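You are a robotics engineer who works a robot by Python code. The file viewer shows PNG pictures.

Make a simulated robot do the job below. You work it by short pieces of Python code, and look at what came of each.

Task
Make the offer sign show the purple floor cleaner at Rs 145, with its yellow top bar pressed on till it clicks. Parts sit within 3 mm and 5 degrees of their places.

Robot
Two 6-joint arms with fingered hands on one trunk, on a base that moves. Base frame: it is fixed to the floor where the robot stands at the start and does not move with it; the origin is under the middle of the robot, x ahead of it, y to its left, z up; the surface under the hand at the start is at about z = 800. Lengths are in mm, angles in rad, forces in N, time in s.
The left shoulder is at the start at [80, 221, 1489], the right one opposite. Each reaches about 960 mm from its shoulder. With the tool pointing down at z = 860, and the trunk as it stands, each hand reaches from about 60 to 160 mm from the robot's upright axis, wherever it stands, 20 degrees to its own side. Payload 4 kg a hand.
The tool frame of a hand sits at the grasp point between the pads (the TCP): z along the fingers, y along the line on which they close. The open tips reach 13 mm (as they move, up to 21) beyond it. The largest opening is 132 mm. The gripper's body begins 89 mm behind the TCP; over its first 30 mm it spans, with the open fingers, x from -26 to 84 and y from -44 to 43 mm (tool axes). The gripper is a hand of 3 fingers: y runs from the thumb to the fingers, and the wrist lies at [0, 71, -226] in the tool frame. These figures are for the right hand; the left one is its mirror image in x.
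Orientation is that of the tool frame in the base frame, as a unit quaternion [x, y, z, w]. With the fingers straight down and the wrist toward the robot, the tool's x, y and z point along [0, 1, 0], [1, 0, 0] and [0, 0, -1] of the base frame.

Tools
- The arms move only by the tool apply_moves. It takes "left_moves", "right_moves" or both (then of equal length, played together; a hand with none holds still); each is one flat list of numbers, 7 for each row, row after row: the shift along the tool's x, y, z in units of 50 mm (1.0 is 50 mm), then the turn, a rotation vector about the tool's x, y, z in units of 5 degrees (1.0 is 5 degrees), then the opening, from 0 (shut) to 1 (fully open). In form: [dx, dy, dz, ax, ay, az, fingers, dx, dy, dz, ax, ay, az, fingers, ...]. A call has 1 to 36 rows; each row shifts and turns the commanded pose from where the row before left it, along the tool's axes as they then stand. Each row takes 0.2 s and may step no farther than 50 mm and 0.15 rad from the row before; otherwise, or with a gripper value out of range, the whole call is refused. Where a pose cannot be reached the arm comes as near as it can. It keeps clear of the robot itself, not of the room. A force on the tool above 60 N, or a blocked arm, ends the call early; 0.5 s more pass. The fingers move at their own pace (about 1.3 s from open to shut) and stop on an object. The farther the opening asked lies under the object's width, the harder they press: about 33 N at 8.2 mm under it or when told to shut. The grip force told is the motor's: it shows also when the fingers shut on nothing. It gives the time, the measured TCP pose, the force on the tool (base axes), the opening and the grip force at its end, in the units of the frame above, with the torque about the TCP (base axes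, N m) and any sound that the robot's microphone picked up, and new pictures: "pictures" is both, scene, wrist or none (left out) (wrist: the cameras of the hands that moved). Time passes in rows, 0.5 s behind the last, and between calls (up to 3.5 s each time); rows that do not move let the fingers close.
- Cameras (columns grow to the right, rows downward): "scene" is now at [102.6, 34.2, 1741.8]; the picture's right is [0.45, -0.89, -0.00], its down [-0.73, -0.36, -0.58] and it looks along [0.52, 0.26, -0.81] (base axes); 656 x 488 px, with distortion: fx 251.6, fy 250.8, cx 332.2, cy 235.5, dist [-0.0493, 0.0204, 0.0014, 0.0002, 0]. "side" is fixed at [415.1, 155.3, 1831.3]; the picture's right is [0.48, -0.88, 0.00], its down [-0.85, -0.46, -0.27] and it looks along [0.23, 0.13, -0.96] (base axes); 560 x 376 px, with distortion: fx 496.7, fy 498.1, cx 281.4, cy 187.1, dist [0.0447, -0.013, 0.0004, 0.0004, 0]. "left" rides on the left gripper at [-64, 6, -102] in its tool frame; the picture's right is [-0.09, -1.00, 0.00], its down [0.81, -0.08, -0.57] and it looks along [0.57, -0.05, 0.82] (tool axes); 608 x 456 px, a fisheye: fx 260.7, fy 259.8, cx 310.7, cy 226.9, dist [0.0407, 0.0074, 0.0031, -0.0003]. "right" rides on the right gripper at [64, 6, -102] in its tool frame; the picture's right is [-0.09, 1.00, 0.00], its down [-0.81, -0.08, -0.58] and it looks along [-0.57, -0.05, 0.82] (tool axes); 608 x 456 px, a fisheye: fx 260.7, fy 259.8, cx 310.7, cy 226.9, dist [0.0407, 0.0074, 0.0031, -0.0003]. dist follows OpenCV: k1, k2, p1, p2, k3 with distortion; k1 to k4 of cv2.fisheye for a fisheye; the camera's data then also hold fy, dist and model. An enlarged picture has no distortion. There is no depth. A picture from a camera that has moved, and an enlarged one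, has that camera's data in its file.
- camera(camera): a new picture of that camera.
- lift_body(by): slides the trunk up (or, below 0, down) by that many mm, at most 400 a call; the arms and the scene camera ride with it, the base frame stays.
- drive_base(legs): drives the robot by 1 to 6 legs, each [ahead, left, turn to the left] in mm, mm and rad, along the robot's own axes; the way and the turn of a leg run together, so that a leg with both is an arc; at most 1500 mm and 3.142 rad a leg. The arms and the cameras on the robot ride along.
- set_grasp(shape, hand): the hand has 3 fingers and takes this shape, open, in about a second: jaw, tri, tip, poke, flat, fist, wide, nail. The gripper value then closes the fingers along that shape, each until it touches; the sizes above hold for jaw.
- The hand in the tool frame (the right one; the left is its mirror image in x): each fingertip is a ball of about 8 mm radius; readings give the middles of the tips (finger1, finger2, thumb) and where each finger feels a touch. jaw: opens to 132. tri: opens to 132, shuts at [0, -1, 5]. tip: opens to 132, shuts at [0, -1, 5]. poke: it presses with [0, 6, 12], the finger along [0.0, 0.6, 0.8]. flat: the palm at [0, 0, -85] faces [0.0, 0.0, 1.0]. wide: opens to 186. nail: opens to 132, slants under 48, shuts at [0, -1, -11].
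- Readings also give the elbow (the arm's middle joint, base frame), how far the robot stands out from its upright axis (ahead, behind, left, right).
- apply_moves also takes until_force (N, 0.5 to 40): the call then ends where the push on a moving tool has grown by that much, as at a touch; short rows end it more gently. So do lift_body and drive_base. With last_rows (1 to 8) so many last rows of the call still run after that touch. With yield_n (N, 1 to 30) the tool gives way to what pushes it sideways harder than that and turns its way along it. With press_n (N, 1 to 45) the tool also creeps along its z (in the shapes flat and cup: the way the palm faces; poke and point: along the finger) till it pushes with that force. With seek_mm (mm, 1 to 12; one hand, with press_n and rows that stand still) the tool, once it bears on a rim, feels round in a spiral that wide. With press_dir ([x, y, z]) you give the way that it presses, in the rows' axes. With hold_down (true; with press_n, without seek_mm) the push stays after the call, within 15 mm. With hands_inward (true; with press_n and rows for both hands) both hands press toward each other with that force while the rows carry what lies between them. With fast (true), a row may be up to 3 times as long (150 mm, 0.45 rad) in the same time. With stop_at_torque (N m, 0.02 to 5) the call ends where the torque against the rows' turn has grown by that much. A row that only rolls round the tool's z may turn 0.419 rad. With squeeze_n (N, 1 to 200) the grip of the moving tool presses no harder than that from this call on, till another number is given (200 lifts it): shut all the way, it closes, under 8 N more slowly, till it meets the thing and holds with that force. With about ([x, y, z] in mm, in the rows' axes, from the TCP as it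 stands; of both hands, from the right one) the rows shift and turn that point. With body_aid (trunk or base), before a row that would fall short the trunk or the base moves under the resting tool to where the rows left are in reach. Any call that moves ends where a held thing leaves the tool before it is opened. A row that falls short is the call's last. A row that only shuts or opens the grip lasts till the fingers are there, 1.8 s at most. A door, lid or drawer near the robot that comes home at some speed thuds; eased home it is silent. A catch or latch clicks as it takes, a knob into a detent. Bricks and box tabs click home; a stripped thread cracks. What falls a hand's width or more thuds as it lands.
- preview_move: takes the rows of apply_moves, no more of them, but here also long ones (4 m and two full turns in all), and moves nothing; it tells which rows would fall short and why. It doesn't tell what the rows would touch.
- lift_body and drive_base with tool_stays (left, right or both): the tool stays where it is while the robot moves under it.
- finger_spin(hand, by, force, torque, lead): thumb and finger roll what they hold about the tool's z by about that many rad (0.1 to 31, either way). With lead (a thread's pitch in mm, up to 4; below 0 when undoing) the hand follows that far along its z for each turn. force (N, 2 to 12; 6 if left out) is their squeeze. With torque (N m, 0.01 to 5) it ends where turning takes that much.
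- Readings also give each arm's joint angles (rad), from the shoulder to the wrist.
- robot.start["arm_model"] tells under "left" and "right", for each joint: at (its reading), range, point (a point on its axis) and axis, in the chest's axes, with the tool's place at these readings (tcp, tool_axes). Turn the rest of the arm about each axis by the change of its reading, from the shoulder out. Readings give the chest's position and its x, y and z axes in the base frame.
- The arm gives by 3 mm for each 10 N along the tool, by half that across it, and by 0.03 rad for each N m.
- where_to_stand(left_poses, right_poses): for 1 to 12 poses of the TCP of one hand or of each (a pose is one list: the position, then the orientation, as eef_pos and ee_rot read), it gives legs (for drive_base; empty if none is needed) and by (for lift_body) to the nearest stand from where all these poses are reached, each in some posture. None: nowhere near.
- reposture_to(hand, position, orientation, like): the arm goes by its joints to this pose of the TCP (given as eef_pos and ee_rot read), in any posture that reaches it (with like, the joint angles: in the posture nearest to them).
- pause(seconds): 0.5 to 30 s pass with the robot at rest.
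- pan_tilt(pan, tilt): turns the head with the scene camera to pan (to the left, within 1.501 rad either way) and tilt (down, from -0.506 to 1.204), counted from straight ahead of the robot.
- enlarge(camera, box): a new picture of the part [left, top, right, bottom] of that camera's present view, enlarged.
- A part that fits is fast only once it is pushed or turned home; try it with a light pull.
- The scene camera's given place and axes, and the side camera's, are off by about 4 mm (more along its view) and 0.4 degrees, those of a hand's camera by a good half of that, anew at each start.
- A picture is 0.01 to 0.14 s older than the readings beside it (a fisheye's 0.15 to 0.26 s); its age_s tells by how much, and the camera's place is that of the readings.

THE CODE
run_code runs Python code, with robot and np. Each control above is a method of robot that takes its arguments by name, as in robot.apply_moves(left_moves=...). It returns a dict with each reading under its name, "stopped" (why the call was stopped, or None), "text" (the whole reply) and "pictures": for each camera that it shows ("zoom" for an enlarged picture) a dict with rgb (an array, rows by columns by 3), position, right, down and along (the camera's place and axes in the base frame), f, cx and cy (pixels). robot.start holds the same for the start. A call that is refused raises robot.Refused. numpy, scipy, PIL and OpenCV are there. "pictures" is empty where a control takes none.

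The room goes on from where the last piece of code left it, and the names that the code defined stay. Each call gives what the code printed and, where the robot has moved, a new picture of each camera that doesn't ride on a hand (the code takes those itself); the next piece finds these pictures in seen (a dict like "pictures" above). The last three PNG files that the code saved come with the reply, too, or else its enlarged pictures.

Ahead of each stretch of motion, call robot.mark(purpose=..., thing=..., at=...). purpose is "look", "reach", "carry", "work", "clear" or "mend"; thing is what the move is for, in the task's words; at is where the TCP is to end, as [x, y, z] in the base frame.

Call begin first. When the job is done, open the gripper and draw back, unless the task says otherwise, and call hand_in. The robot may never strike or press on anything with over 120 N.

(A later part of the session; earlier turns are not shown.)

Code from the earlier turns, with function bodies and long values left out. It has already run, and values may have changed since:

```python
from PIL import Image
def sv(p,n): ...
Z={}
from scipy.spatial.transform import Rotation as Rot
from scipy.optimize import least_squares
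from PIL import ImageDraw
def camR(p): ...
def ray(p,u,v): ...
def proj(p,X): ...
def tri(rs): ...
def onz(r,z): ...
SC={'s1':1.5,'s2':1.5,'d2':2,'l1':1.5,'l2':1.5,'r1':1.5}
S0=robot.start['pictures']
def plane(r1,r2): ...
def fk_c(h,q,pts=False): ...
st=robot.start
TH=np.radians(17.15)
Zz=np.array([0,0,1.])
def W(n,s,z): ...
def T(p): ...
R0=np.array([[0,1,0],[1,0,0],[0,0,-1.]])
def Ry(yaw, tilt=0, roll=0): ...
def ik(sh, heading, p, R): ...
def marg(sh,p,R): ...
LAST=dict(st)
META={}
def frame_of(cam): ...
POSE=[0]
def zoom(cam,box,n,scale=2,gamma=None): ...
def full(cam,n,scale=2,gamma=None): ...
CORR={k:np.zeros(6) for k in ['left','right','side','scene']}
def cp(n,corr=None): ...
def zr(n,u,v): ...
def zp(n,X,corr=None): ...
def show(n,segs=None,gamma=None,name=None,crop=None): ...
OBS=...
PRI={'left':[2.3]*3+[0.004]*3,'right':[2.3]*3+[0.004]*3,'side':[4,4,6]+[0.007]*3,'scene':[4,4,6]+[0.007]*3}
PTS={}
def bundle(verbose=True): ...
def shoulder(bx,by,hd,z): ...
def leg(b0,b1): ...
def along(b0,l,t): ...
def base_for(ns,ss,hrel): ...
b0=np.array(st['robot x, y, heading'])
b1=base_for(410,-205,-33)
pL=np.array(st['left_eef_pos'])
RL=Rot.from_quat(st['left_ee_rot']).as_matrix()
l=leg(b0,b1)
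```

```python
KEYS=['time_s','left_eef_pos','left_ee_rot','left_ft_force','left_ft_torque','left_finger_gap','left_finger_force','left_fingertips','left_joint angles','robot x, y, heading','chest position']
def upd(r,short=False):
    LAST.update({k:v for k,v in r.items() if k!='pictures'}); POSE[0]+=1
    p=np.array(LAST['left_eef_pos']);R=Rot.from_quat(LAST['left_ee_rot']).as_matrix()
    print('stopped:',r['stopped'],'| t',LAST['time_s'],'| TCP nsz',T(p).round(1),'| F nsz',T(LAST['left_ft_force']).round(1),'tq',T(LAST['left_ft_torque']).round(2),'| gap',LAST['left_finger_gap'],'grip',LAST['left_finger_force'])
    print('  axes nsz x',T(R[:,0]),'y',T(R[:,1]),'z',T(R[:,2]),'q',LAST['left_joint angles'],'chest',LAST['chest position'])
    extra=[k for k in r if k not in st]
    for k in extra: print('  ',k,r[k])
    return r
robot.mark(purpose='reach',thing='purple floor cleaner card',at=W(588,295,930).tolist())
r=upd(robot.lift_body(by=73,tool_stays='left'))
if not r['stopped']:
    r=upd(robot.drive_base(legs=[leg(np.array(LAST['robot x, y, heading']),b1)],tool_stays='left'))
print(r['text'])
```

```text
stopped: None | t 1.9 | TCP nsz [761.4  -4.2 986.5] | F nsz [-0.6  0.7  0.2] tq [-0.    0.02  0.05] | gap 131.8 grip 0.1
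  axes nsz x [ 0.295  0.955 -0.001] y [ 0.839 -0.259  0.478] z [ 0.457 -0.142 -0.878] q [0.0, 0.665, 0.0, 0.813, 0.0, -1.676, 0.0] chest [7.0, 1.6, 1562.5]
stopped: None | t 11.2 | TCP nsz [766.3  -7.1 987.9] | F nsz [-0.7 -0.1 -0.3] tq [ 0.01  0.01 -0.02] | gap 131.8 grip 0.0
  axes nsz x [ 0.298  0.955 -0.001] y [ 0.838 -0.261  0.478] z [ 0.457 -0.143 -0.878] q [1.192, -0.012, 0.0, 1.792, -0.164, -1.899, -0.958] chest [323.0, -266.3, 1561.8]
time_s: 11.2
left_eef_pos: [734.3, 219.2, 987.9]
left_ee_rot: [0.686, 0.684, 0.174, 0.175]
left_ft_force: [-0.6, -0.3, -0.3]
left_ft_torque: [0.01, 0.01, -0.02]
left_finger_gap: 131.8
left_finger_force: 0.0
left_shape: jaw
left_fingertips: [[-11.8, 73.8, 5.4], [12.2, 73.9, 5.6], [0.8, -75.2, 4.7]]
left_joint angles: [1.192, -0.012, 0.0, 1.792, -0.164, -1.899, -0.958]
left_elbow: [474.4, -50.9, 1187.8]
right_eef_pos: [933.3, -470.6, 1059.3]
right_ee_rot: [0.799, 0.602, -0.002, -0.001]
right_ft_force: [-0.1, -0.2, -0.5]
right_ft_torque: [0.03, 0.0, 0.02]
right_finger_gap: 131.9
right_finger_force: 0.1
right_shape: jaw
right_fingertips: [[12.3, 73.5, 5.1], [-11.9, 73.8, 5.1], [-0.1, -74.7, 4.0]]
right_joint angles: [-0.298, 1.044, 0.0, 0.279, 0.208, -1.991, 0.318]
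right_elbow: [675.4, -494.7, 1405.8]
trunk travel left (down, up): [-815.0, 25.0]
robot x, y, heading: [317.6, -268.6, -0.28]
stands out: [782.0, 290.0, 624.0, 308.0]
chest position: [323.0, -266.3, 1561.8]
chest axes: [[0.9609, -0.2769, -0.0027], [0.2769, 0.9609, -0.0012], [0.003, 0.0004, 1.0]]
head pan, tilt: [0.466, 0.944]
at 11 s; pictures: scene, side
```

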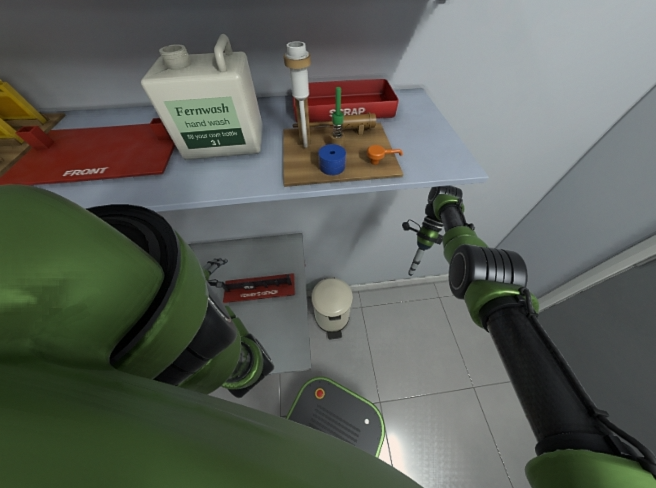

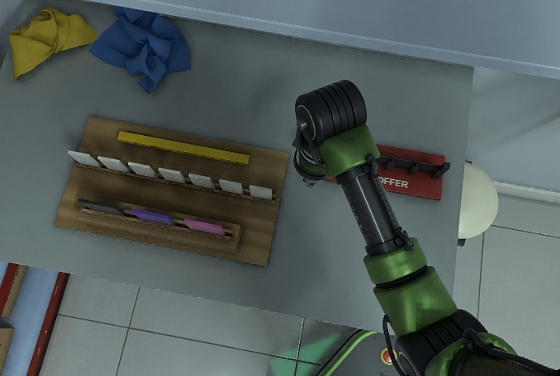

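```python
from scipy.interpolate import CubicSpline, PchipInterpolator
from scipy.spatial.transform import RotationSpline, Slerp
def meas(): return np.array(LAST['left_eef_pos'],float),Rot.from_quat(LAST['left_ee_rot']).as_matrix()
def ypr(R):
    M=Rot.from_euler('z',-TH).as_matrix()@R@R0.T
    # M = Rz(yaw) * Ry(-tilt) * Rx(roll)
    e=Rot.from_matrix(M).as_euler('ZYX',degrees=True); return np.array([e[0],-e[1],e[2]])
def cur(): 
    p,R=meas(); return np.r_[T(p),ypr(R)]
def path(wps,op0,step=40,rstep=7,nmin=2,start=None,ease=True):
    # wps: rows of (n,s,z,yaw,tilt,roll,opening)
    c=cur() if start is None else np.array(start,float)
    Wp=np.array([np.r_[c,op0]]+[list(w) for w in wps],float)
    Wp[0,3]+=360*round((Wp[1,3]-Wp[0,3])/360)
    d=np.maximum(np.linalg.norm(np.diff(Wp[:,:3],axis=0),axis=1)/step,np.linalg.norm(np.diff(Wp[:,3:6],axis=0),axis=1)/rstep)+1e-3
    t=np.r_[0,np.cumsum(d)]; f=PchipInterpolator(t,Wp)
    N=max(nmin,int(np.ceil(t[-1])))
    while True:
        w=np.ones(N)
        if ease and N>=5: w[0]=w[-1]=.45; w[1]=w[-2]=.85
        X=f(np.r_[0,np.cumsum(w)]/w.sum()*t[-1])
        P=[W(*x[:3]) for x in X]; Rs=[Ry(*x[3:6]) for x in X]
        rows=[np.r_[Rs[i].T@(P[i+1]-P[i])/50,np.degrees(Rot.from_matrix(Rs[i].T@Rs[i+1]).as_rotvec())/5,np.clip(X[i+1,6],0,1)] for i in range(N)]
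        rows=np.array(rows)
        if np.linalg.norm(rows[:,:3],axis=1).max()*50<=min(49,step*1.2) and np.linalg.norm(rows[:,3:6],axis=1).max()*5<=8.5: break
        N+=1
    return rows,X
def shnow():
    b=LAST['robot x, y, heading']; return shoulder(*b,LAST['chest position'][2]-2),b[2]
def check(X,every=1):
    sh,hd=shnow()
    for x in X[::every]:
        q,m=ik(sh,hd,W(*x[:3]),Ry(*x[3:6])); print(x[:6].round(0),q[[0,1,3,4,5,6]].round(2),round(m))
def run(rows,**k):
    return upd(robot.apply_moves(left_moves=[float(v) for v in np.ravel(rows)],pictures='none',**k))
def prev(rows): print(robot.preview_move(left_moves=[float(v) for v in np.ravel(rows)])['text'])
print(cur(), ypr(Ry(30,20,10)))
zoom('side',[125,185,220,249],'c2',2)
zoom('side',[205,145,300,209],'t4',2)
rows,X=path([(680,150,1000,-6,22,0,.55),(590,293,980,0,0,0,.3)],1.0)
check(X); prev(rows)
```

```text
[766.287  -7.073 987.9   -17.306  28.584  -0.044] [30. 20. 10.]
[766.  -7. 988. -17.  29.  -0.] [ 1.19 -0.01  1.79 -0.17 -1.9  -0.96] 213
[757.  11. 991. -16.  28.  -0.] [ 1.25 -0.    1.79 -0.17 -1.91 -0.99] 214
[739.  46. 995. -13.  28.  -0.] [ 1.33  0.02  1.78 -0.19 -1.92 -1.04] 210
[716.  86. 998. -10.  26.  -0.] [ 1.43  0.06  1.74 -0.22 -1.93 -1.09] 201
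[ 694.  126. 1000.   -7.   24.   -0.] [ 1.51  0.12  1.68 -0.27 -1.94 -1.14] 186
[ 671.  166. 1000.   -5.   21.    0.] [ 1.58  0.18  1.6  -0.32 -1.93 -1.18] 168
[647. 205. 997.  -3.  16.   0.] [ 1.63  0.26  1.49 -0.4  -1.92 -1.22] 142
[623. 243. 991.  -2.  10.   0.] [ 1.67  0.36  1.33 -0.5  -1.9  -1.23] 109
[601. 276. 984.  -0.   4.   0.] [ 1.69  0.46  1.14 -0.59 -1.86 -1.21] 77
[590. 293. 980.  -0.   0.   0.] [ 1.7   0.52  1.02 -0.64 -1.83 -1.19] 58
every row is in reach
left fingertips at the last pose, as now bent (base frame): [[550.0, 464.0, 976.0], [543.0, 487.0, 976.0], [404.0, 432.0, 977.0]]
at 11 s; pictures: scene, side, c2.png, t4.png
```

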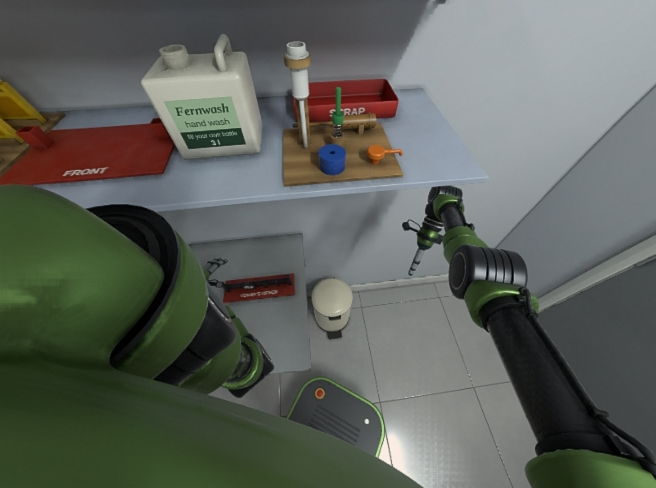

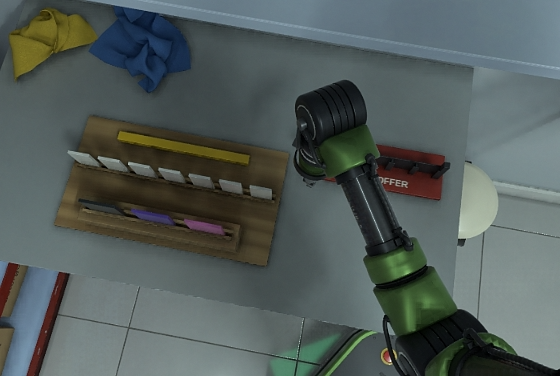

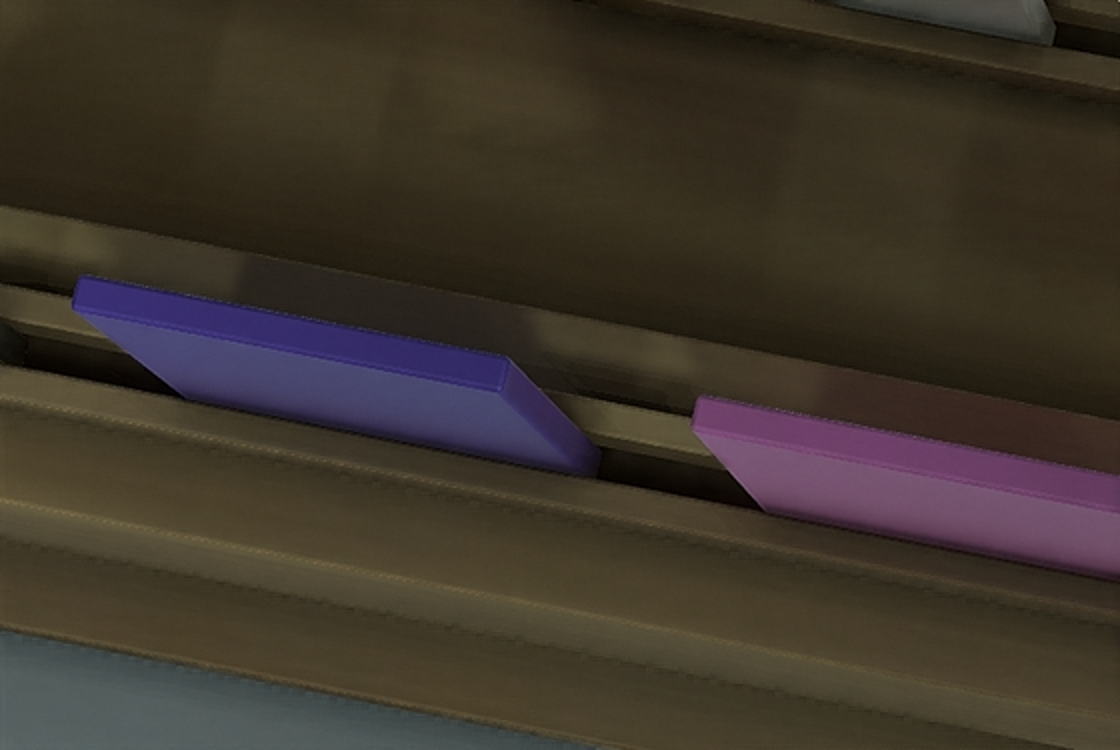

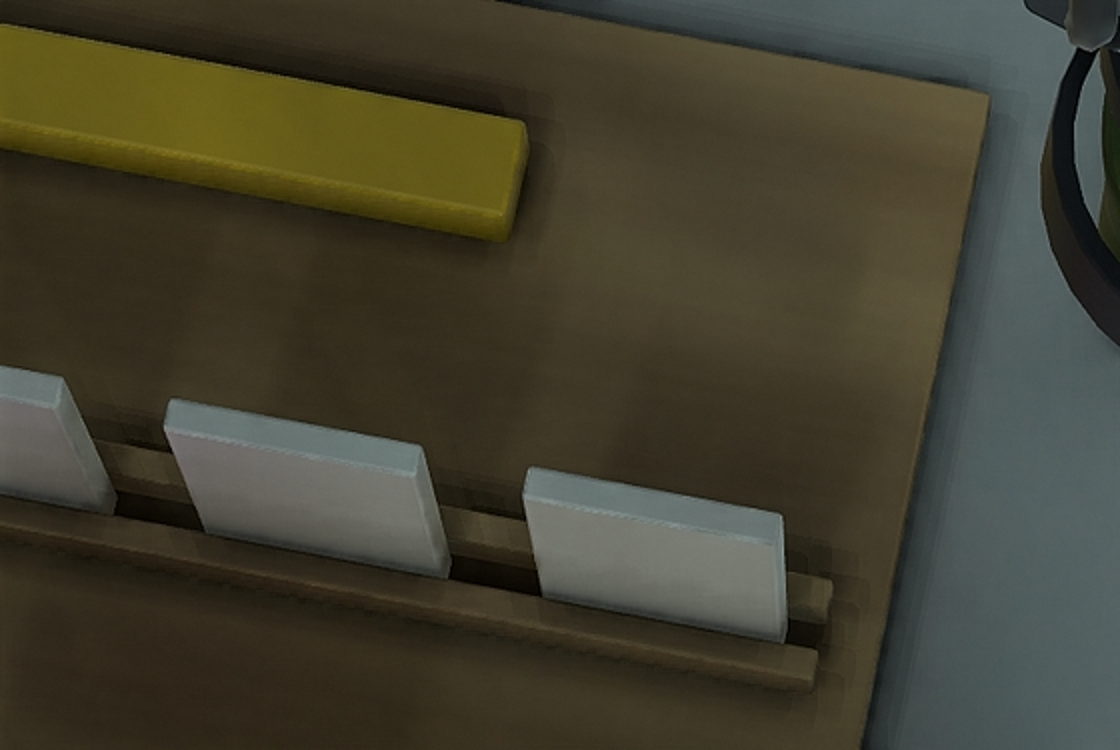

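```python
zoom('scene',[205,255,315,325],'s3',2,gamma=0.7)
zoom('left',[340,190,440,300],'l4',1.5)
zoom('left',[480,290,570,400],'l5',1.5)
```

```text
at 11 s; pictures: s3.png, l4.png, l5.png
```

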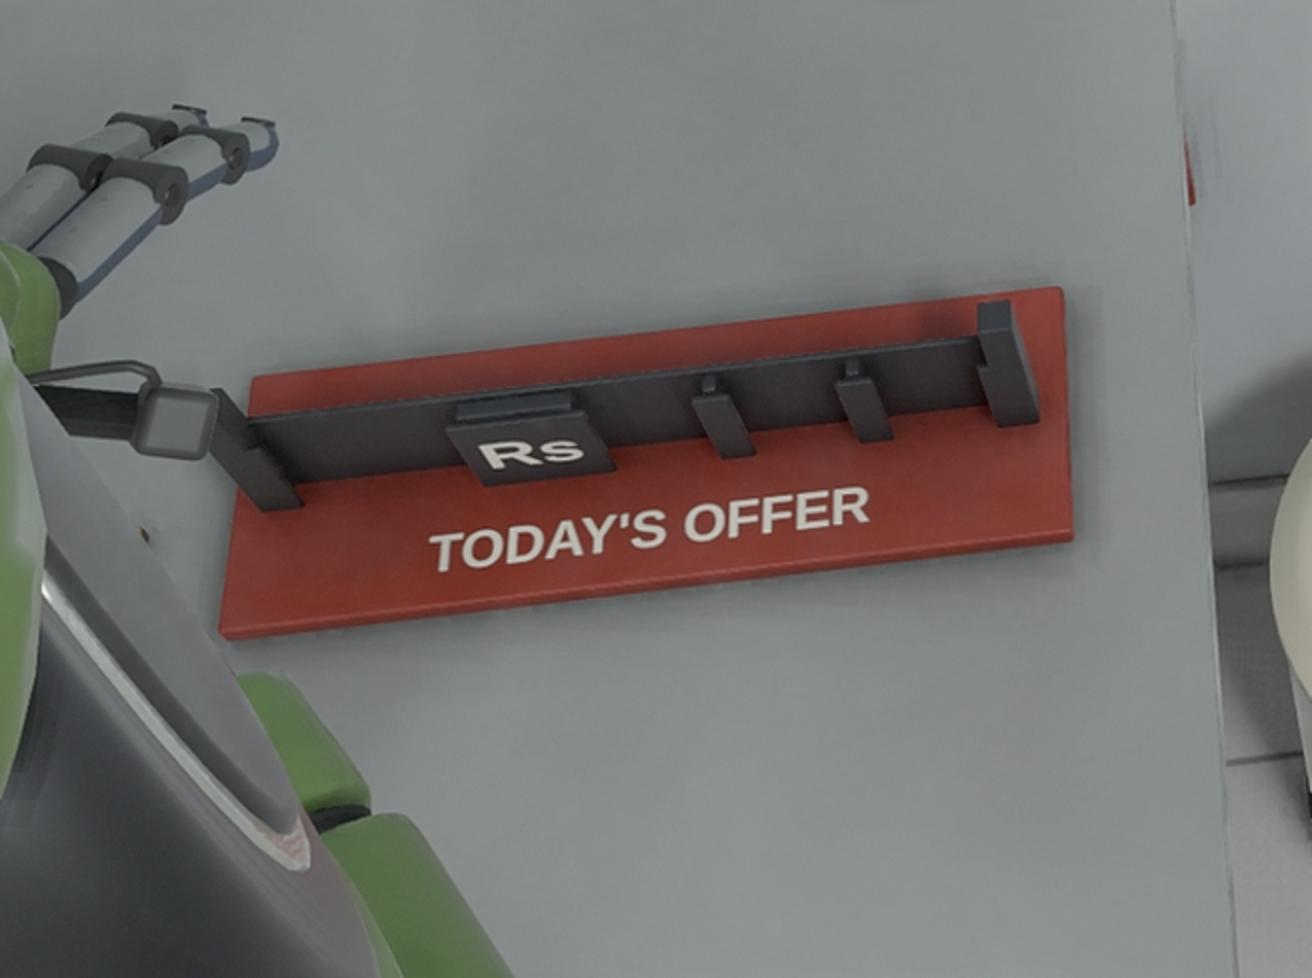

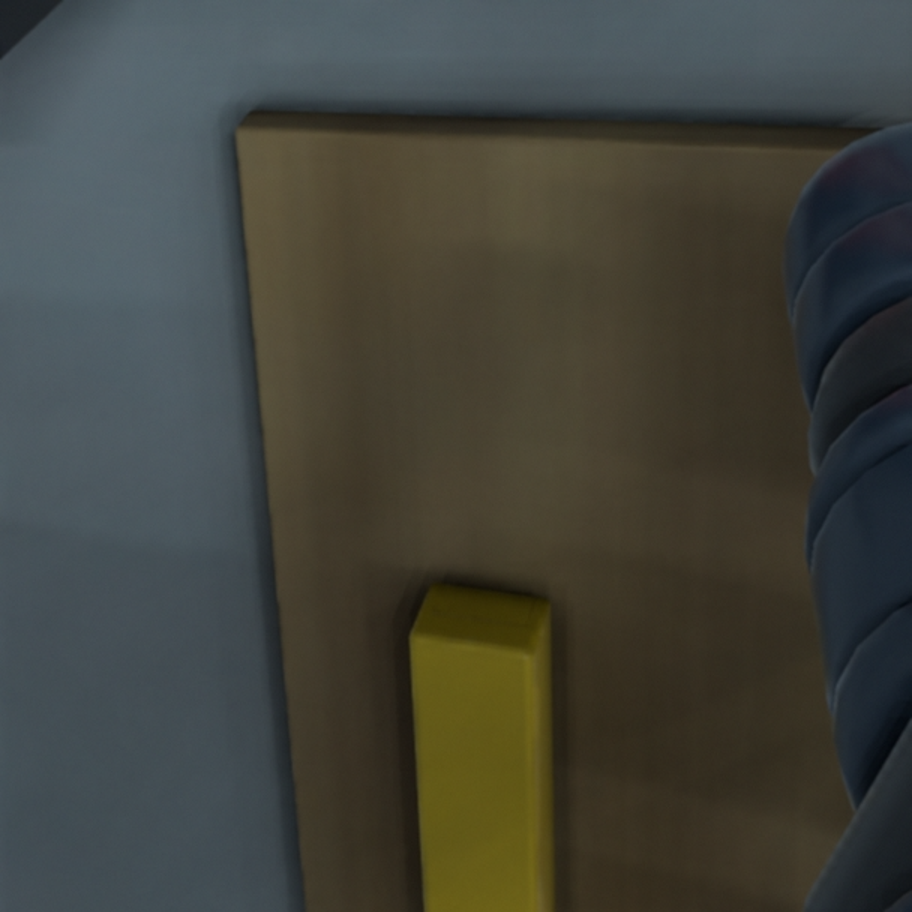

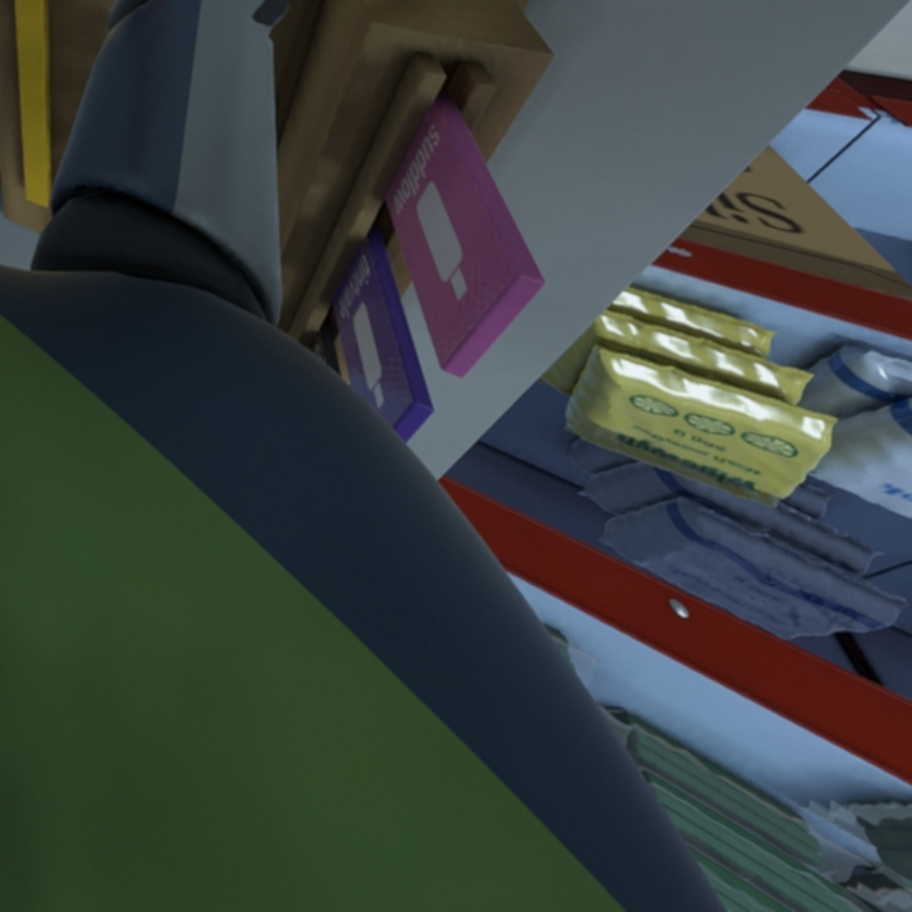

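```python
def add(n,**k):
    for i,uv in k.items(): OBS.setdefault(i,[]).append((n,)+tuple(uv))
add('s3',Rtail=(870,522),Ttl=(429,536),F1tl=(722,502),F1bl=(726,536),RsRtl=(478,445),RsRbl=(491,470),rpost_bl=(977,303),rpost_fl=(978,332),rpost_bot_l=(998,427),rpost_bot_r=(1040,421),lip1_bl=(723,459),lip1_br=(755,455),lip2_bl=(860,443),lip2_br=(893,439))
add('l4',tray_br=(237,128),bar_rf=(411,634),bar_rn=(533,654)); add('t4',tray_br=(990,95),bar_rf=(524,121),bar_rn=(506,212))
add('c2',pur_rn=(502,391),pur_rf=(508,356),pk_ln=(692,428),pk_lf=(697,396)); add('l5',pur_rn=(433,409),pur_rf=(414,404),pk_ln=(462,377),pk_lf=(444,368),pk_rn=(544,282),pk_rf=(526,275))
add('c1',pk_rn=(990,449),pk_rf=(993,431))
add('la',lpost_bot_r=(795,641),lpost_bot_l=(813,803)); add('s3',lpost_bot_r=(303,506),lpost_bot_l=(264,511))
bundle()
zt=PTS['pur_rn'][2]
for uv in [(72,308),(79,274),(502,391),(508,356)]: print(T(onz(zr('c2',*uv),zt)))
```

```text
left [ 0.34  -1.837 -0.628] [-0.1   -0.113  0.269]
right [ 0.685  0.366 -0.676] [-0.116 -0.069 -0.129]
side [ 3.735 -1.861 -0.805] [-0.409 -0.201  0.114]
scene [ 2.458 -0.666  5.615] [ 0.025 -0.235 -0.164]
Rtail [ 775.2 -191.9  809.7] [0.29, 0.37, 0.11, 0.36]
Ebl [ 776.6 -167.5  806.1] [0.51, 0.51]
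F1bl [ 773.7 -141.6  811.7] [0.2, 0.2, 0.14, 0.3]
F1tl [ 787.  -141.4  812.3] [1.09, 0.13, 0.47, 0.82]
F2tl [ 787.3 -153.4  812. ] [0.06, 0.22, 0.17]
Ttl [785.9 -35.6 811. ] [0.19, 0.37, 0.33, 0.36]
RsRtl [803.3 -60.4 844.2] [0.41, 1.0, 0.53, 0.26]
RsRbl [803.4 -60.3 824.7] [0.49, 0.62, 1.02, 0.77]
RsRtail [802.4 -77.8 827.7] [0.27, 0.28, 0.4]
rpost_bl [ 818.4 -241.7  885.8] [0.21, 0.29, 0.28]
rpost_fl [ 807.3 -241.8  885.1] [0.14, 0.09, 0.09]
lip1_bl [ 805.1 -137.7  810. ] [0.09, 0.38, 0.1, 0.2, 0.44]
lip1_br [ 804.8 -149.7  810.7] [0.26, 0.33, 0.25, 0.62, 0.15]
lip2_bl [ 806.  -187.8  809.6] [0.29, 0.18, 0.36, 0.21]
lip2_br [ 805.7 -199.9  810.4] [0.29, 0.18, 0.36, 0.1]
rpost_bot_l [ 806.8 -237.9  809.6] [0.2, 0.13, 0.25, 0.19]
rpost_bot_r [ 807.2 -253.4  809.1] [0.39, 0.1, 0.22, 0.14]
t1l [687.1 499.1 885.1] [0.16, 0.16]
t2r [687.7 393.9 885.4] [0.14, 0.14]
t4r [688.3 270.4 886.2] [0.02, 0.02]
bkl [587.9 425.1 936.7] [0.02, 0.02]
bkr [588.7 356.2 937.3] [0.13, 0.13]
tray_br [803.1  69.8 804.4] [0.03, 0.03]
bar_rf [775.3 151.3 821.1] [0.04, 0.04]
bar_rn [756.3 150.7 822.1] [0.61, 0.61]
pur_rn [590.2 258.5 931.5] [0.34, 0.34]
pur_rf [595.7 258.8 932.5] [0.35, 0.35]
pk_ln [590.2 227.9 931.7] [0.19, 0.19]
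pk_lf [594.8 228.1 931.1] [0.31, 0.31]
pk_rn [590.5 159.1 931.9] [0.01, 0.01]
pk_rf [594.7 158.3 932.3] [0.82, 0.82]
lpost_bot_r [801.7  10.5 812.3] [0.25, 0.25]
lpost_bot_l [803.3  26.4 807.4] [0.48, 0.48]
[589.291 327.713 931.451]
[594.784 328.147 931.451]
[589.846 258.313 931.451]
[595.445 258.83  931.451]
at 11 s; pictures: none, as the robot has not moved
```

```python
rows,X=path([(680,150,992,-6,21,0,.5),(592.5,293.2,962,0,0,0,.27)],1.0)
check(X,2)
robot.mark(purpose='reach',thing='purple floor cleaner card',at=W(592.5,293.2,926).tolist())
r=run(rows); print(cur())
full('left','h1',2)
```

```text
[766.  -7. 988. -17.  29.  -0.] [ 1.19 -0.01  1.79 -0.17 -1.9  -0.96] 213
[738.  46. 991. -13.  27.  -0.] [ 1.33  0.02  1.77 -0.19 -1.91 -1.03] 207
[694. 126. 992.  -7.  23.  -0.] [ 1.5   0.12  1.66 -0.28 -1.92 -1.13] 180
[647. 205. 986.  -3.  15.   0.] [ 1.62  0.27  1.45 -0.41 -1.9  -1.2 ] 134
[603. 276. 968.  -0.   3.   0.] [ 1.68  0.47  1.07 -0.59 -1.82 -1.18] 66
stopped: None | t 13.6 | TCP nsz [589.6 296.4 960.1] | F nsz [-0.6  1.   0. ] tq [ 0.01  0.06 -0.01] | gap 32.2 grip 0.0
  axes nsz x [ 0.001  1.    -0.003] y [ 1.    -0.001  0.002] z [ 0.002 -0.003 -1.   ] q [1.698, 0.538, 0.0, 0.93, -0.627, -1.773, -1.152] chest [320.3, -265.8, 1563.0]
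   left joints allow a turn about the tool's z of [1.745, -1.571]
[589.622 296.415 960.1    -0.064   0.136  -0.184]
at 14 s; pictures: scene, side, h1.png
```

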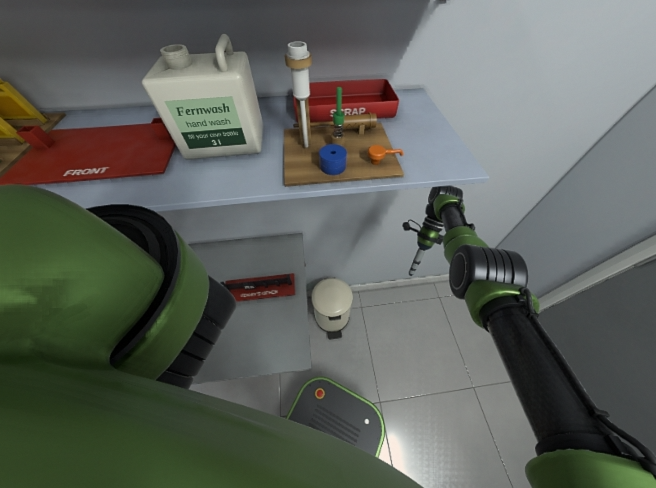

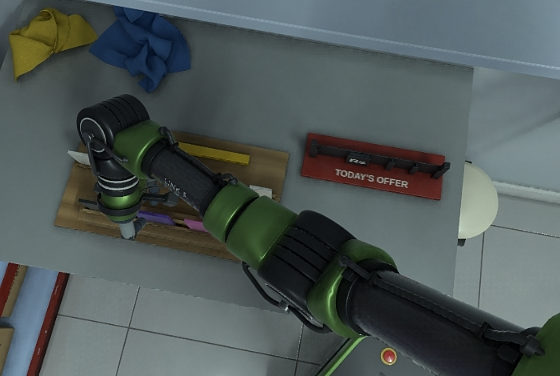

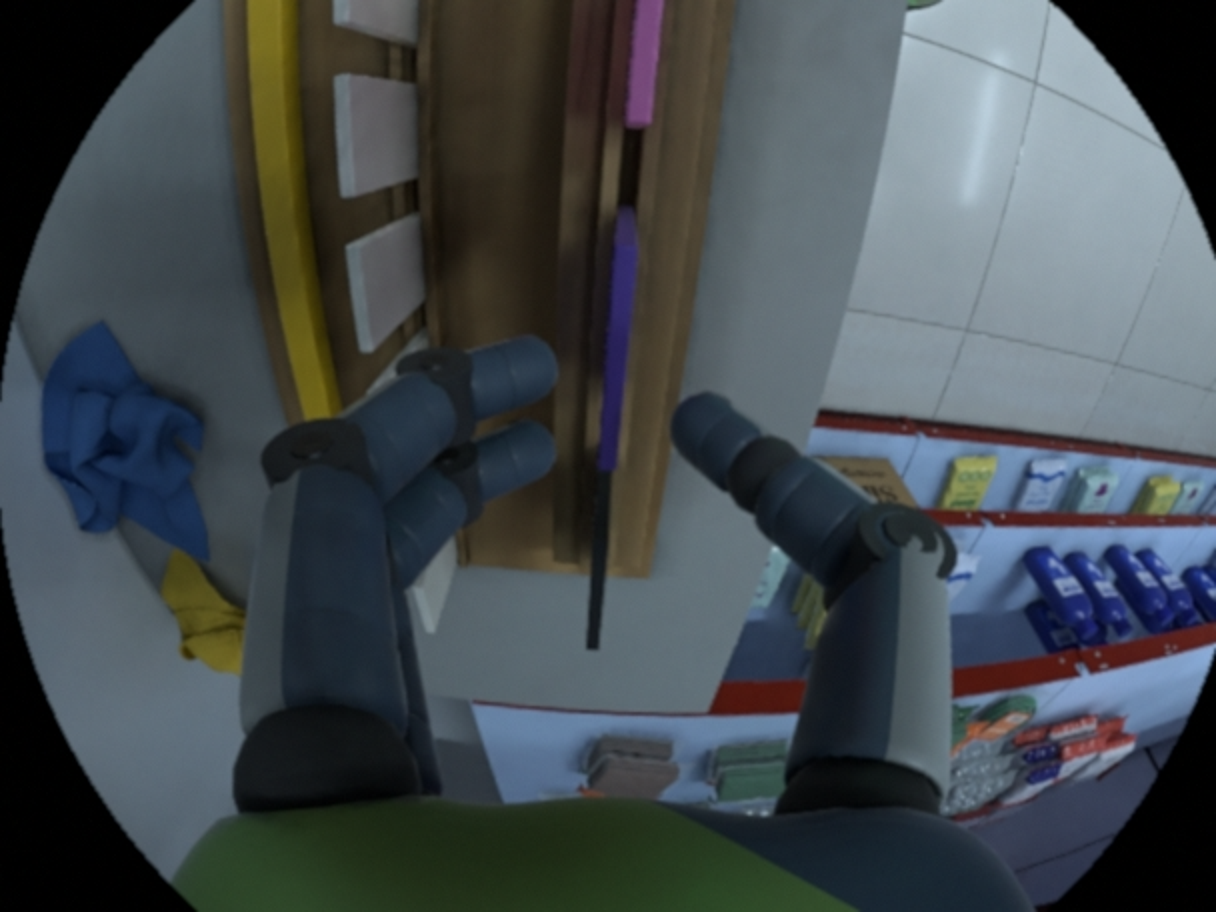

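```python
zoom('left',[272,45,362,135],'h1a',1.5,gamma=.7)
zoom('left',[262,170,352,260],'h1b',1.5,gamma=.7)
zoom('left',[150,20,250,190],'h1c',1.5,gamma=.7)
```

```text
at 14 s; pictures: h1a.png, h1b.png, h1c.png
```

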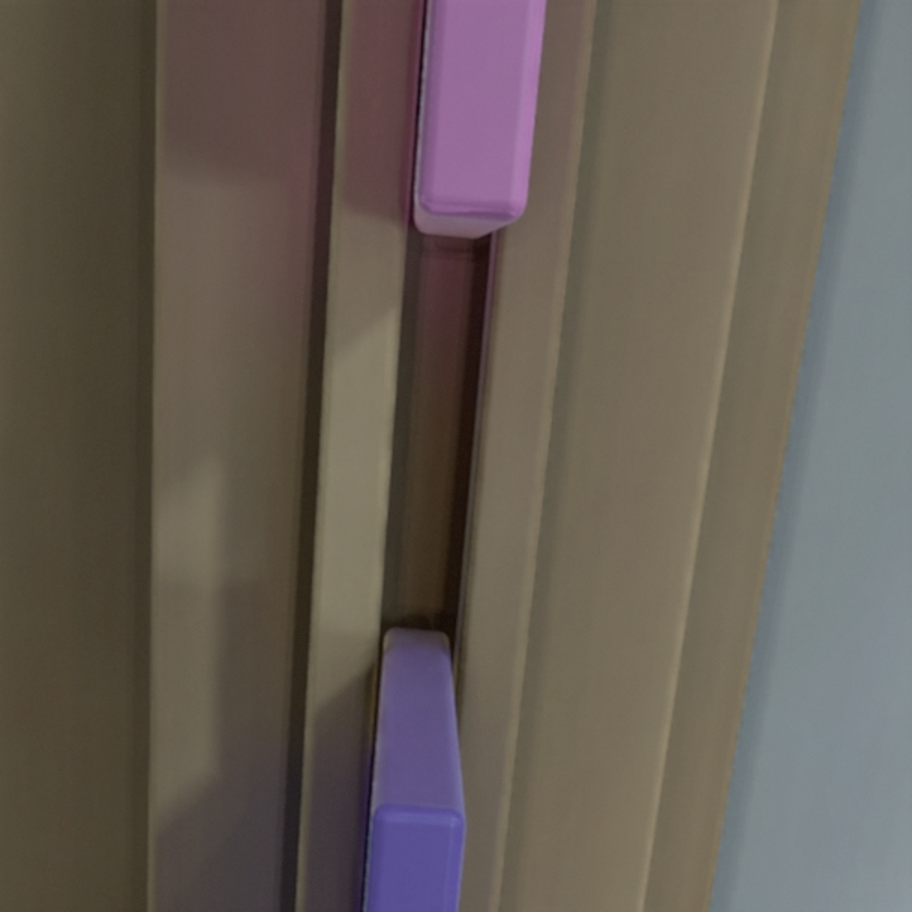

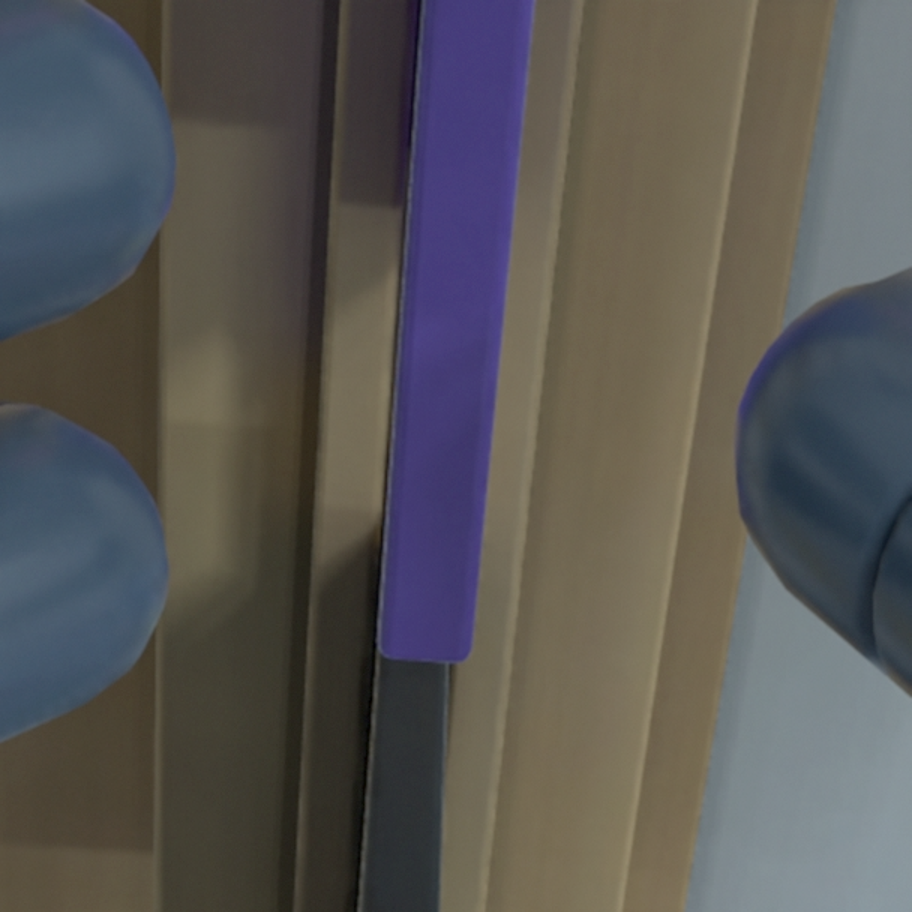

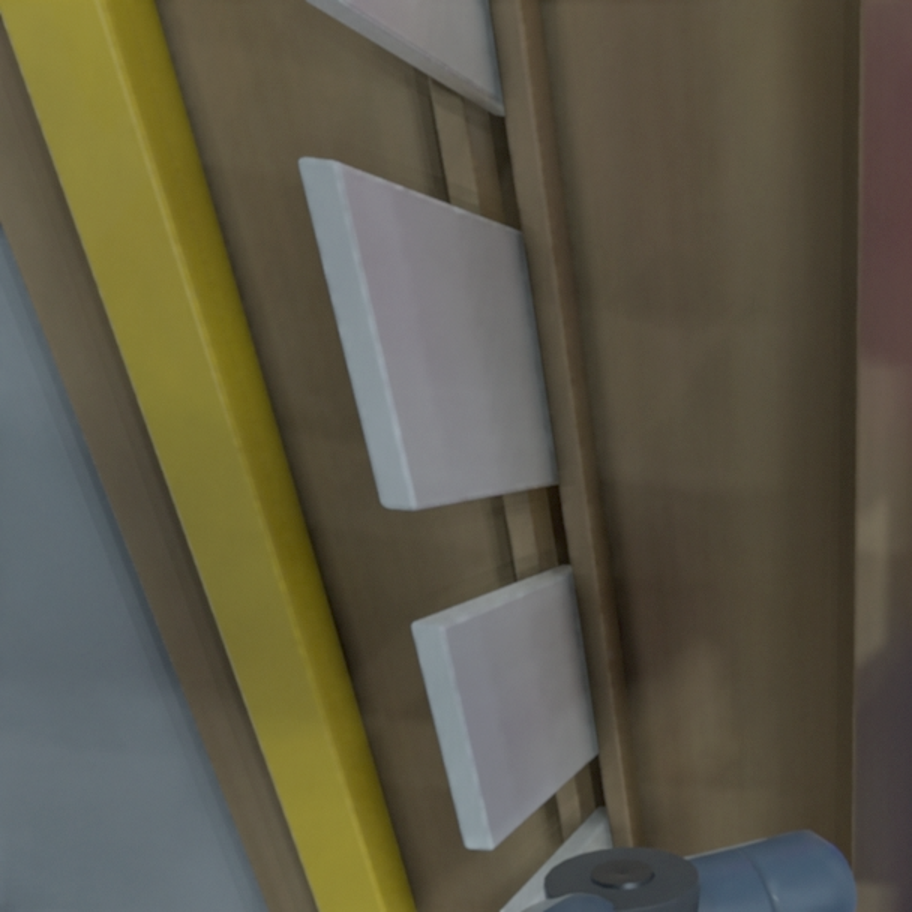

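```python
add('h1a',pur_rf=(374,805),pur_rn=(465,810),pk_lf=(421,212),pk_ln=(522,219))
add('h1b',pur_lf=(381,659),pur_ln=(470,662)); add('c2',pur_lf=(79,274),pur_ln=(72,308))
add('h1c',t5rf=(299,158),t5rn=(340,163),t5lf=(383,507),t5ln=(413,510),t4rf=(412,623),t4r=(441,628),t4lf=(467,849),t4ln=(494,850))
add('t2',t5rf=(1002,495),t5rn=(998,527),t5lf=(751,448),t5ln=(745,479),t4rf=(644,426),t4lf=(398,380),t4ln=(391,410))
bundle()
p,R=meas(); print(LAST['left_fingertips'])
def ball(n,c,r=8,col='red'):
    o=cp(n)['position']; d=c-o; d/=np.linalg.norm(d); a=np.cross(d,[0,0,1.]);a/=np.linalg.norm(a);b=np.cross(d,a)
    P=[c+r*(a*np.cos(t)+b*np.sin(t)) for t in np.linspace(0,2*np.pi,25)]
    return [(P[i],P[i+1],col) for i in range(24)]
show('h1b',sum([ball('h1b',p+R@np.array(t)) for t in LAST['left_fingertips']],[]),gamma=.7)
```

```text
left [-1.45  -1.509 -3.858] [-0.052  0.013  0.588]
right [ 0.099 -1.61  -4.943] [-0.054 -0.087 -0.086]
side [ 0.82  -0.831  2.733] [-0.421 -0.257 -0.123]
scene [-1.362  1.413  1.933] [ 0.148 -0.055 -0.197]
Rtail [ 772.6 -191.8  814.2] [0.24, 0.28, 0.11, 0.22]
Ebl [ 774.5 -167.6  809.8] [0.55, 0.55]
F1bl [ 771.5 -141.6  815.5] [0.26, 0.22, 0.17, 0.38]
F1tl [ 784.8 -141.4  816.2] [1.14, 0.12, 0.45, 0.85]
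F2tl [ 785.1 -153.4  815.7] [0.13, 0.2, 0.09]
Ttl [784.4 -35.8 813.9] [0.23, 0.4, 0.26, 0.37]
RsRtl [801.4 -60.8 847.9] [0.81, 1.17, 0.38, 0.05]
RsRbl [801.7 -60.6 828.1] [0.81, 0.73, 1.1, 0.95]
RsRtail [799.9 -78.1 832.3] [0.51, 0.34, 0.5]
rpost_bl [ 815.3 -241.4  890.7] [0.13, 0.2, 0.18]
rpost_fl [ 804.2 -241.6  890.1] [0.16, 0.16, 0.02]
lip1_bl [ 802.8 -137.8  814. ] [0.2, 0.35, 0.05, 0.22, 0.4]
lip1_br [ 802.4 -149.8  814.7] [0.44, 0.29, 0.23, 0.67, 0.14]
lip2_bl [ 803.4 -187.8  814.1] [0.32, 0.16, 0.35, 0.11]
lip2_br [ 803. -200.  815.] [0.34, 0.18, 0.35, 0.08]
rpost_bot_l [ 803.9 -237.8  814.4] [0.19, 0.14, 0.22, 0.11]
rpost_bot_r [ 804.2 -253.3  814.1] [0.48, 0.18, 0.24, 0.34]
t1l [689.2 502.7 881.9] [0.06, 0.06]
t2r [689.1 396.4 883.3] [0.31, 0.31]
t4r [689.3 272.7 884. ] [0.17, 0.4, 0.55]
bkl [588.9 428.4 934.2] [0.32, 0.32]
bkr [589.3 358.9 935.4] [0.39, 0.39]
tray_br [802.2  69.7 807.3] [0.14, 0.14]
bar_rf [774.6 151.4 824.4] [0.11, 0.11]
bar_rn [755.6 150.8 825.6] [0.48, 0.48]
pur_rn [589.3 259.1 935.4] [0.26, 0.42, 0.17]
pur_rf [594.9 259.1 936.6] [0.35, 0.4, 0.19]
pk_ln [589.2 228.9 935.2] [0.31, 0.14, 0.24]
pk_lf [594.2 229.1 934.8] [0.16, 0.55, 0.39]
pk_rn [589.3 159.8 935.2] [0.15, 0.15]
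pk_rf [593.5 158.9 935.6] [0.95, 0.95]
lpost_bot_r [800.4  10.1 815.5] [0.06, 0.06]
lpost_bot_l [802.5  26.4 809.4] [0.17, 0.17]
pur_lf [594.6 329.  935.1] [0.2, 0.2]
pur_ln [589.  328.5 935.5] [0.19, 0.19]
t5rf [694.6 210.5 883.4] [0.21, 0.21]
t5rn [689.6 210.4 881.9] [0.04, 0.04]
t5lf [694.4 254.2 884. ] [0.04, 0.04]
t5ln [688.8 253.9 885.1] [0.22, 0.22]
t4rf [694.9 272.9 883.1] [0.24, 0.24]
t4lf [694.2 316.1 884.5] [0.2, 0.2]
t4ln [688.9 316.  884. ] [0.24, 0.24]
[[-11.6, 22.2, 4.1], [11.7, 22.0, 3.8], [-0.8, -21.1, 2.1]]
at 14 s; pictures: h1b.png
```

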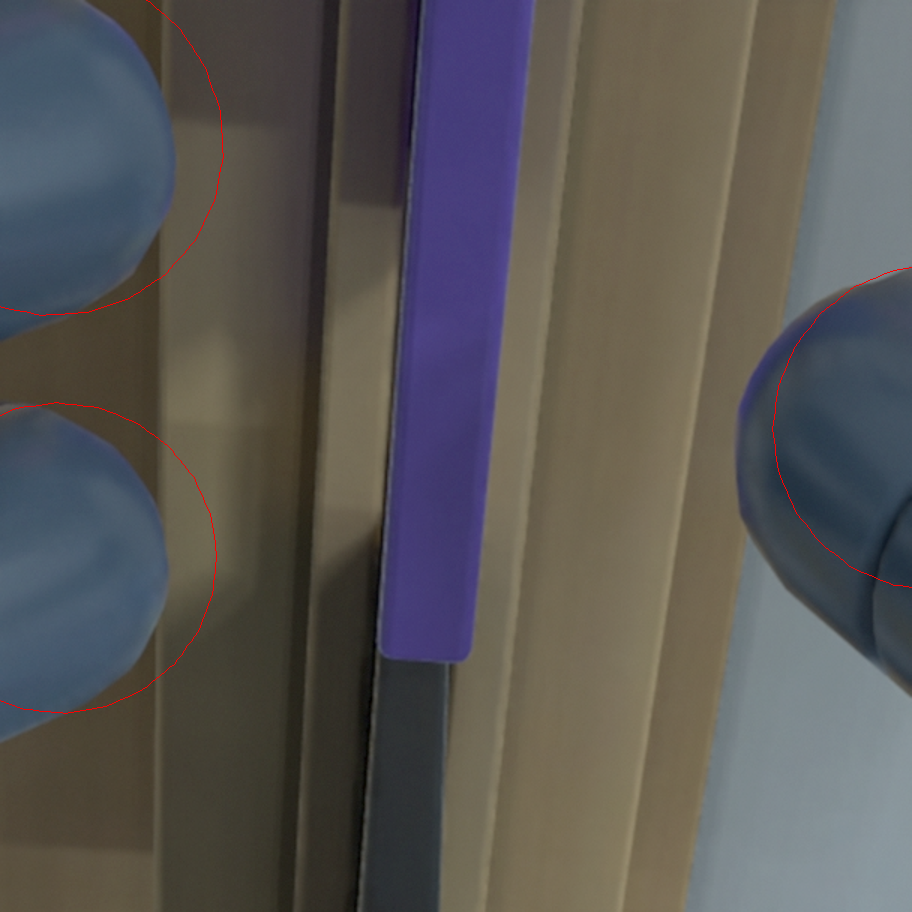

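```python
FIX=[]  # (image,u,v,world point,sigma)
p,R=meas()
for t,uv in zip(LAST['left_fingertips'],[(8,160),(14,562),(896,440)]): FIX.append(('h1b',uv[0],uv[1],p+R@np.array(t),0.4))
PRI={'left':[2]*3+[0.003]*3,'right':[2]*3+[0.003]*3,'side':[3,3,5]+[0.005]*3,'scene':[3,3,5]+[0.005]*3}
PC={}  # per-pose shift of a moving camera (reading noise)
def cp(n,corr=None):
    p=dict(Z[n]); m=META[n]; c=CORR[m['cam']]; F=m['F']; e=PC.get((m['cam'],m['pose']),np.zeros(6))
    dR=Rot.from_rotvec(F@c[3:]+e[3:]).as_matrix(); R=dR@camR(p)
    p['position']=np.array(p['position'])+F@c[:3]+e[:3]; p['right'],p['down'],p['along']=R.T
    return p
EQ=[]  # (point a, point b, direction, value, sigma)
def rawray(o): return ray(Z[o[0]],(o[1]+.5)/SC[o[0]]-.5,(o[2]+.5)/SC[o[0]]-.5)
def bundle(verbose=True):
    ids=[i for i in OBS if len(OBS[i])>1]; cams=list(CORR)
    ob=[(j,o) for j,i in enumerate(ids) for o in OBS[i]]+[(-1,o) for o in FIX]
    keys=sorted({(META[o[0]]['cam'],META[o[0]]['pose']) for j,o in ob if META[o[0]]['cam']!='side'})
    rr=[rawray(o) for j,o in ob]; O=np.array([r[0] for r in rr]);D=np.array([r[1] for r in rr]);F=np.array([META[o[0]]['F'] for j,o in ob])
    ci=np.array([cams.index(META[o[0]]['cam']) for j,o in ob]); J=np.array([j for j,o in ob])
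    ki=np.array([keys.index((META[o[0]]['cam'],META[o[0]]['pose'])) if (j>=0 and META[o[0]]['cam']!='side') else -1 for j,o in ob])
    XF=np.array([o[3] if j<0 else np.zeros(3) for j,o in ob])
    sg=np.array([o[4] if j<0 else {'scene':.8,'side':.45}.get(META[o[0]]['cam'],.3) for j,o in ob])
    nk=len(keys); x0=np.r_[np.concatenate([CORR[c] for c in cams]),np.zeros(6*nk),np.concatenate([tri([zr(*o) for o in OBS[i]])[0] for i in ids])]
    pr=np.r_[np.concatenate([PRI[c] for c in cams]),np.tile([.5]*3+[.0012]*3,nk)]
    def res(x):
        C=x[:24].reshape(4,6)[ci]; E=np.r_[x[24:24+6*nk].reshape(nk,6),np.zeros((1,6))][ki]; P=x[24+6*nk:].reshape(-1,3)
        X=np.where((J<0)[:,None],XF,P[J]); w=np.einsum('ijk,ik->ij',F,C[:,3:])+E[:,3:]; o=O+np.einsum('ijk,ik->ij',F,C[:,:3])+E[:,:3]
        r=np.cross(X-o,D+np.cross(w,D))/sg[:,None]
        eq=[((P[ids.index(a)]-P[ids.index(b)])@d-v)/s_ for a,b,d,v,s_ in EQ if a in ids and b in ids]
        rb=np.r_[r.ravel(),eq]; rb=np.sign(rb)*np.sqrt(2*(np.sqrt(1+rb**2)-1))
        return np.r_[x[:24+6*nk]/pr,rb]
    s=least_squares(res,x0,x_scale=np.r_[pr,np.ones(3*len(ids))]); x=s.x
    for j,c in enumerate(cams): CORR[c]=x[6*j:6*j+6].copy(); print(c,CORR[c][:3],np.degrees(CORR[c][3:]))
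    for j,k in enumerate(keys): PC[k]=x[24+6*j:30+6*j].copy()
    print({k:(T(v[:3]).round(1).tolist(),np.degrees(T(v[3:])).round(2).tolist()) for k,v in PC.items()})
    for j,i in enumerate(ids):
        PTS[i]=x[24+6*nk+3*j:27+6*nk+3*j]
        if verbose is True or (verbose and any(i.startswith(v) for v in verbose)): print(i,T(PTS[i]).round(1),tri([zr(*o) for o in OBS[i]])[1])
def same(names,d=Zz,s=.3):
    for a in names[1:]: EQ.append((a,names[0],d,0,s))
same(['F1bl','Rtail','Ebl','F1tl','F2tl','Ttl'])
same(['F1bl','lip1_bl','lip1_br','lip2_bl','lip2_br','rpost_bot_l','rpost_bot_r','lpost_bot_r','lpost_bot_l'],s=.8)
same(['pur_rn','pur_rf','pur_ln','pur_lf','pk_ln','pk_lf','pk_rn','pk_rf','bkl','bkr'],s=.5)
same(['t4r','t1l','t2r','t4rf','t4lf','t4ln','t5rf','t5rn','t5lf','t5ln'],s=.5)
bundle()
```

```text
left [-0.907 -2.945 -1.969] [ 0.053 -0.057  0.271]
right [-0.43  -1.834 -1.201] [-0.007 -0.08  -0.104]
side [ 1.435 -3.058  2.278] [-0.347 -0.133 -0.007]
scene [0.209 1.006 0.794] [ 0.008 -0.116 -0.192]
{('left', 0): ([-0.2, 0.2, -0.2], [0.01, 0.02, -0.01]), ('left', 2): ([0.2, 0.3, 0.1], [0.02, -0.02, -0.0]), ('left', 3): ([0.1, -0.3, 0.0], [-0.03, -0.01, -0.03]), ('right', 0): ([-0.1, 0.0, 0.1], [-0.01, 0.0, 0.02]), ('scene', 0): ([-0.1, 0.1, -0.0], [0.04, 0.03, 0.03]), ('scene', 2): ([0.1, -0.1, -0.0], [-0.05, -0.01, -0.01])}
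Rtail [ 772.  -192.1  810.3] [0.26, 0.3, 0.12, 0.32]
Ebl [ 771.8 -167.6  810.3] [0.58, 0.58]
F1bl [ 771.4 -142.   810.3] [0.31, 0.25, 0.22, 0.33]
F1tl [ 785.  -141.9  810.4] [1.22, 0.17, 0.56, 0.94]
F2tl [ 785.2 -153.9  810.4] [0.12, 0.3, 0.2]
Ttl [783.4 -35.5 810.3] [0.17, 0.4, 0.4, 0.32]
RsRtl [800.8 -60.5 844. ] [0.47, 1.08, 0.56, 0.11]
RsRbl [800.9 -60.4 824.3] [0.53, 0.68, 1.17, 0.89]
RsRtail [800.  -77.9 827. ] [0.27, 0.27, 0.38]
rpost_bl [ 815.3 -242.   886.2] [0.12, 0.2, 0.18]
rpost_fl [ 804.2 -242.1  885.6] [0.17, 0.19, 0.02]
lip1_bl [ 802.4 -137.9  809.8] [0.11, 0.27, 0.09, 0.23, 0.38]
lip1_br [ 802.2 -150.   810.2] [0.33, 0.21, 0.18, 0.65, 0.07]
lip2_bl [ 802.8 -188.1  810.2] [0.26, 0.19, 0.35, 0.16]
lip2_br [ 802.8 -200.3  810.4] [0.29, 0.21, 0.35, 0.07]
rpost_bot_l [ 803.4 -238.2  810.2] [0.19, 0.17, 0.25, 0.14]
rpost_bot_r [ 803.7 -253.6  810.1] [0.43, 0.13, 0.26, 0.24]
t1l [686.7 503.2 881.2] [0.09, 0.09]
t2r [687.1 397.2 881.2] [0.15, 0.15]
t4r [687.8 273.3 881.2] [0.26, 0.21, 0.41]
bkl [586.7 428.9 932.7] [0.07, 0.07]
bkr [587.5 359.7 932.7] [0.14, 0.14]
tray_br [800.9  70.1 804.8] [0.17, 0.17]
bar_rf [773.2 151.9 821.4] [0.02, 0.02]
bar_rn [754.1 151.3 822.5] [0.55, 0.55]
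pur_rn [587.6 259.3 932.7] [0.17, 0.37, 0.22]
pur_rf [593.2 259.5 933.4] [0.33, 0.33, 0.27]
pk_ln [587.6 228.9 932.6] [0.16, 0.14, 0.1]
pk_lf [592.7 229.1 932.3] [0.23, 0.55, 0.4]
pk_rn [587.9 159.9 932.6] [0.04, 0.04]
pk_rf [592.  159.3 932.7] [0.84, 0.84]
lpost_bot_r [799.8  11.1 810.4] [0.21, 0.21]
lpost_bot_l [799.5  25.7 810.3] [0.46, 0.46]
pur_lf [592.6 329.4 932.6] [0.07, 0.07]
pur_ln [587.  329.  932.7] [0.05, 0.05]
t5rf [693.1 210.9 881.2] [0.12, 0.12]
t5rn [687.5 210.7 881. ] [0.05, 0.05]
t5lf [693.  254.7 881.2] [0.05, 0.05]
t5ln [687.8 254.6 881.3] [0.21, 0.21]
t4rf [693.  273.2 881.2] [0.27, 0.27]
t4lf [692.7 317.  881.2] [0.19, 0.19]
t4ln [687.2 316.7 881.2] [0.22, 0.22]
at 14 s; pictures: none, as the robot has not moved
```

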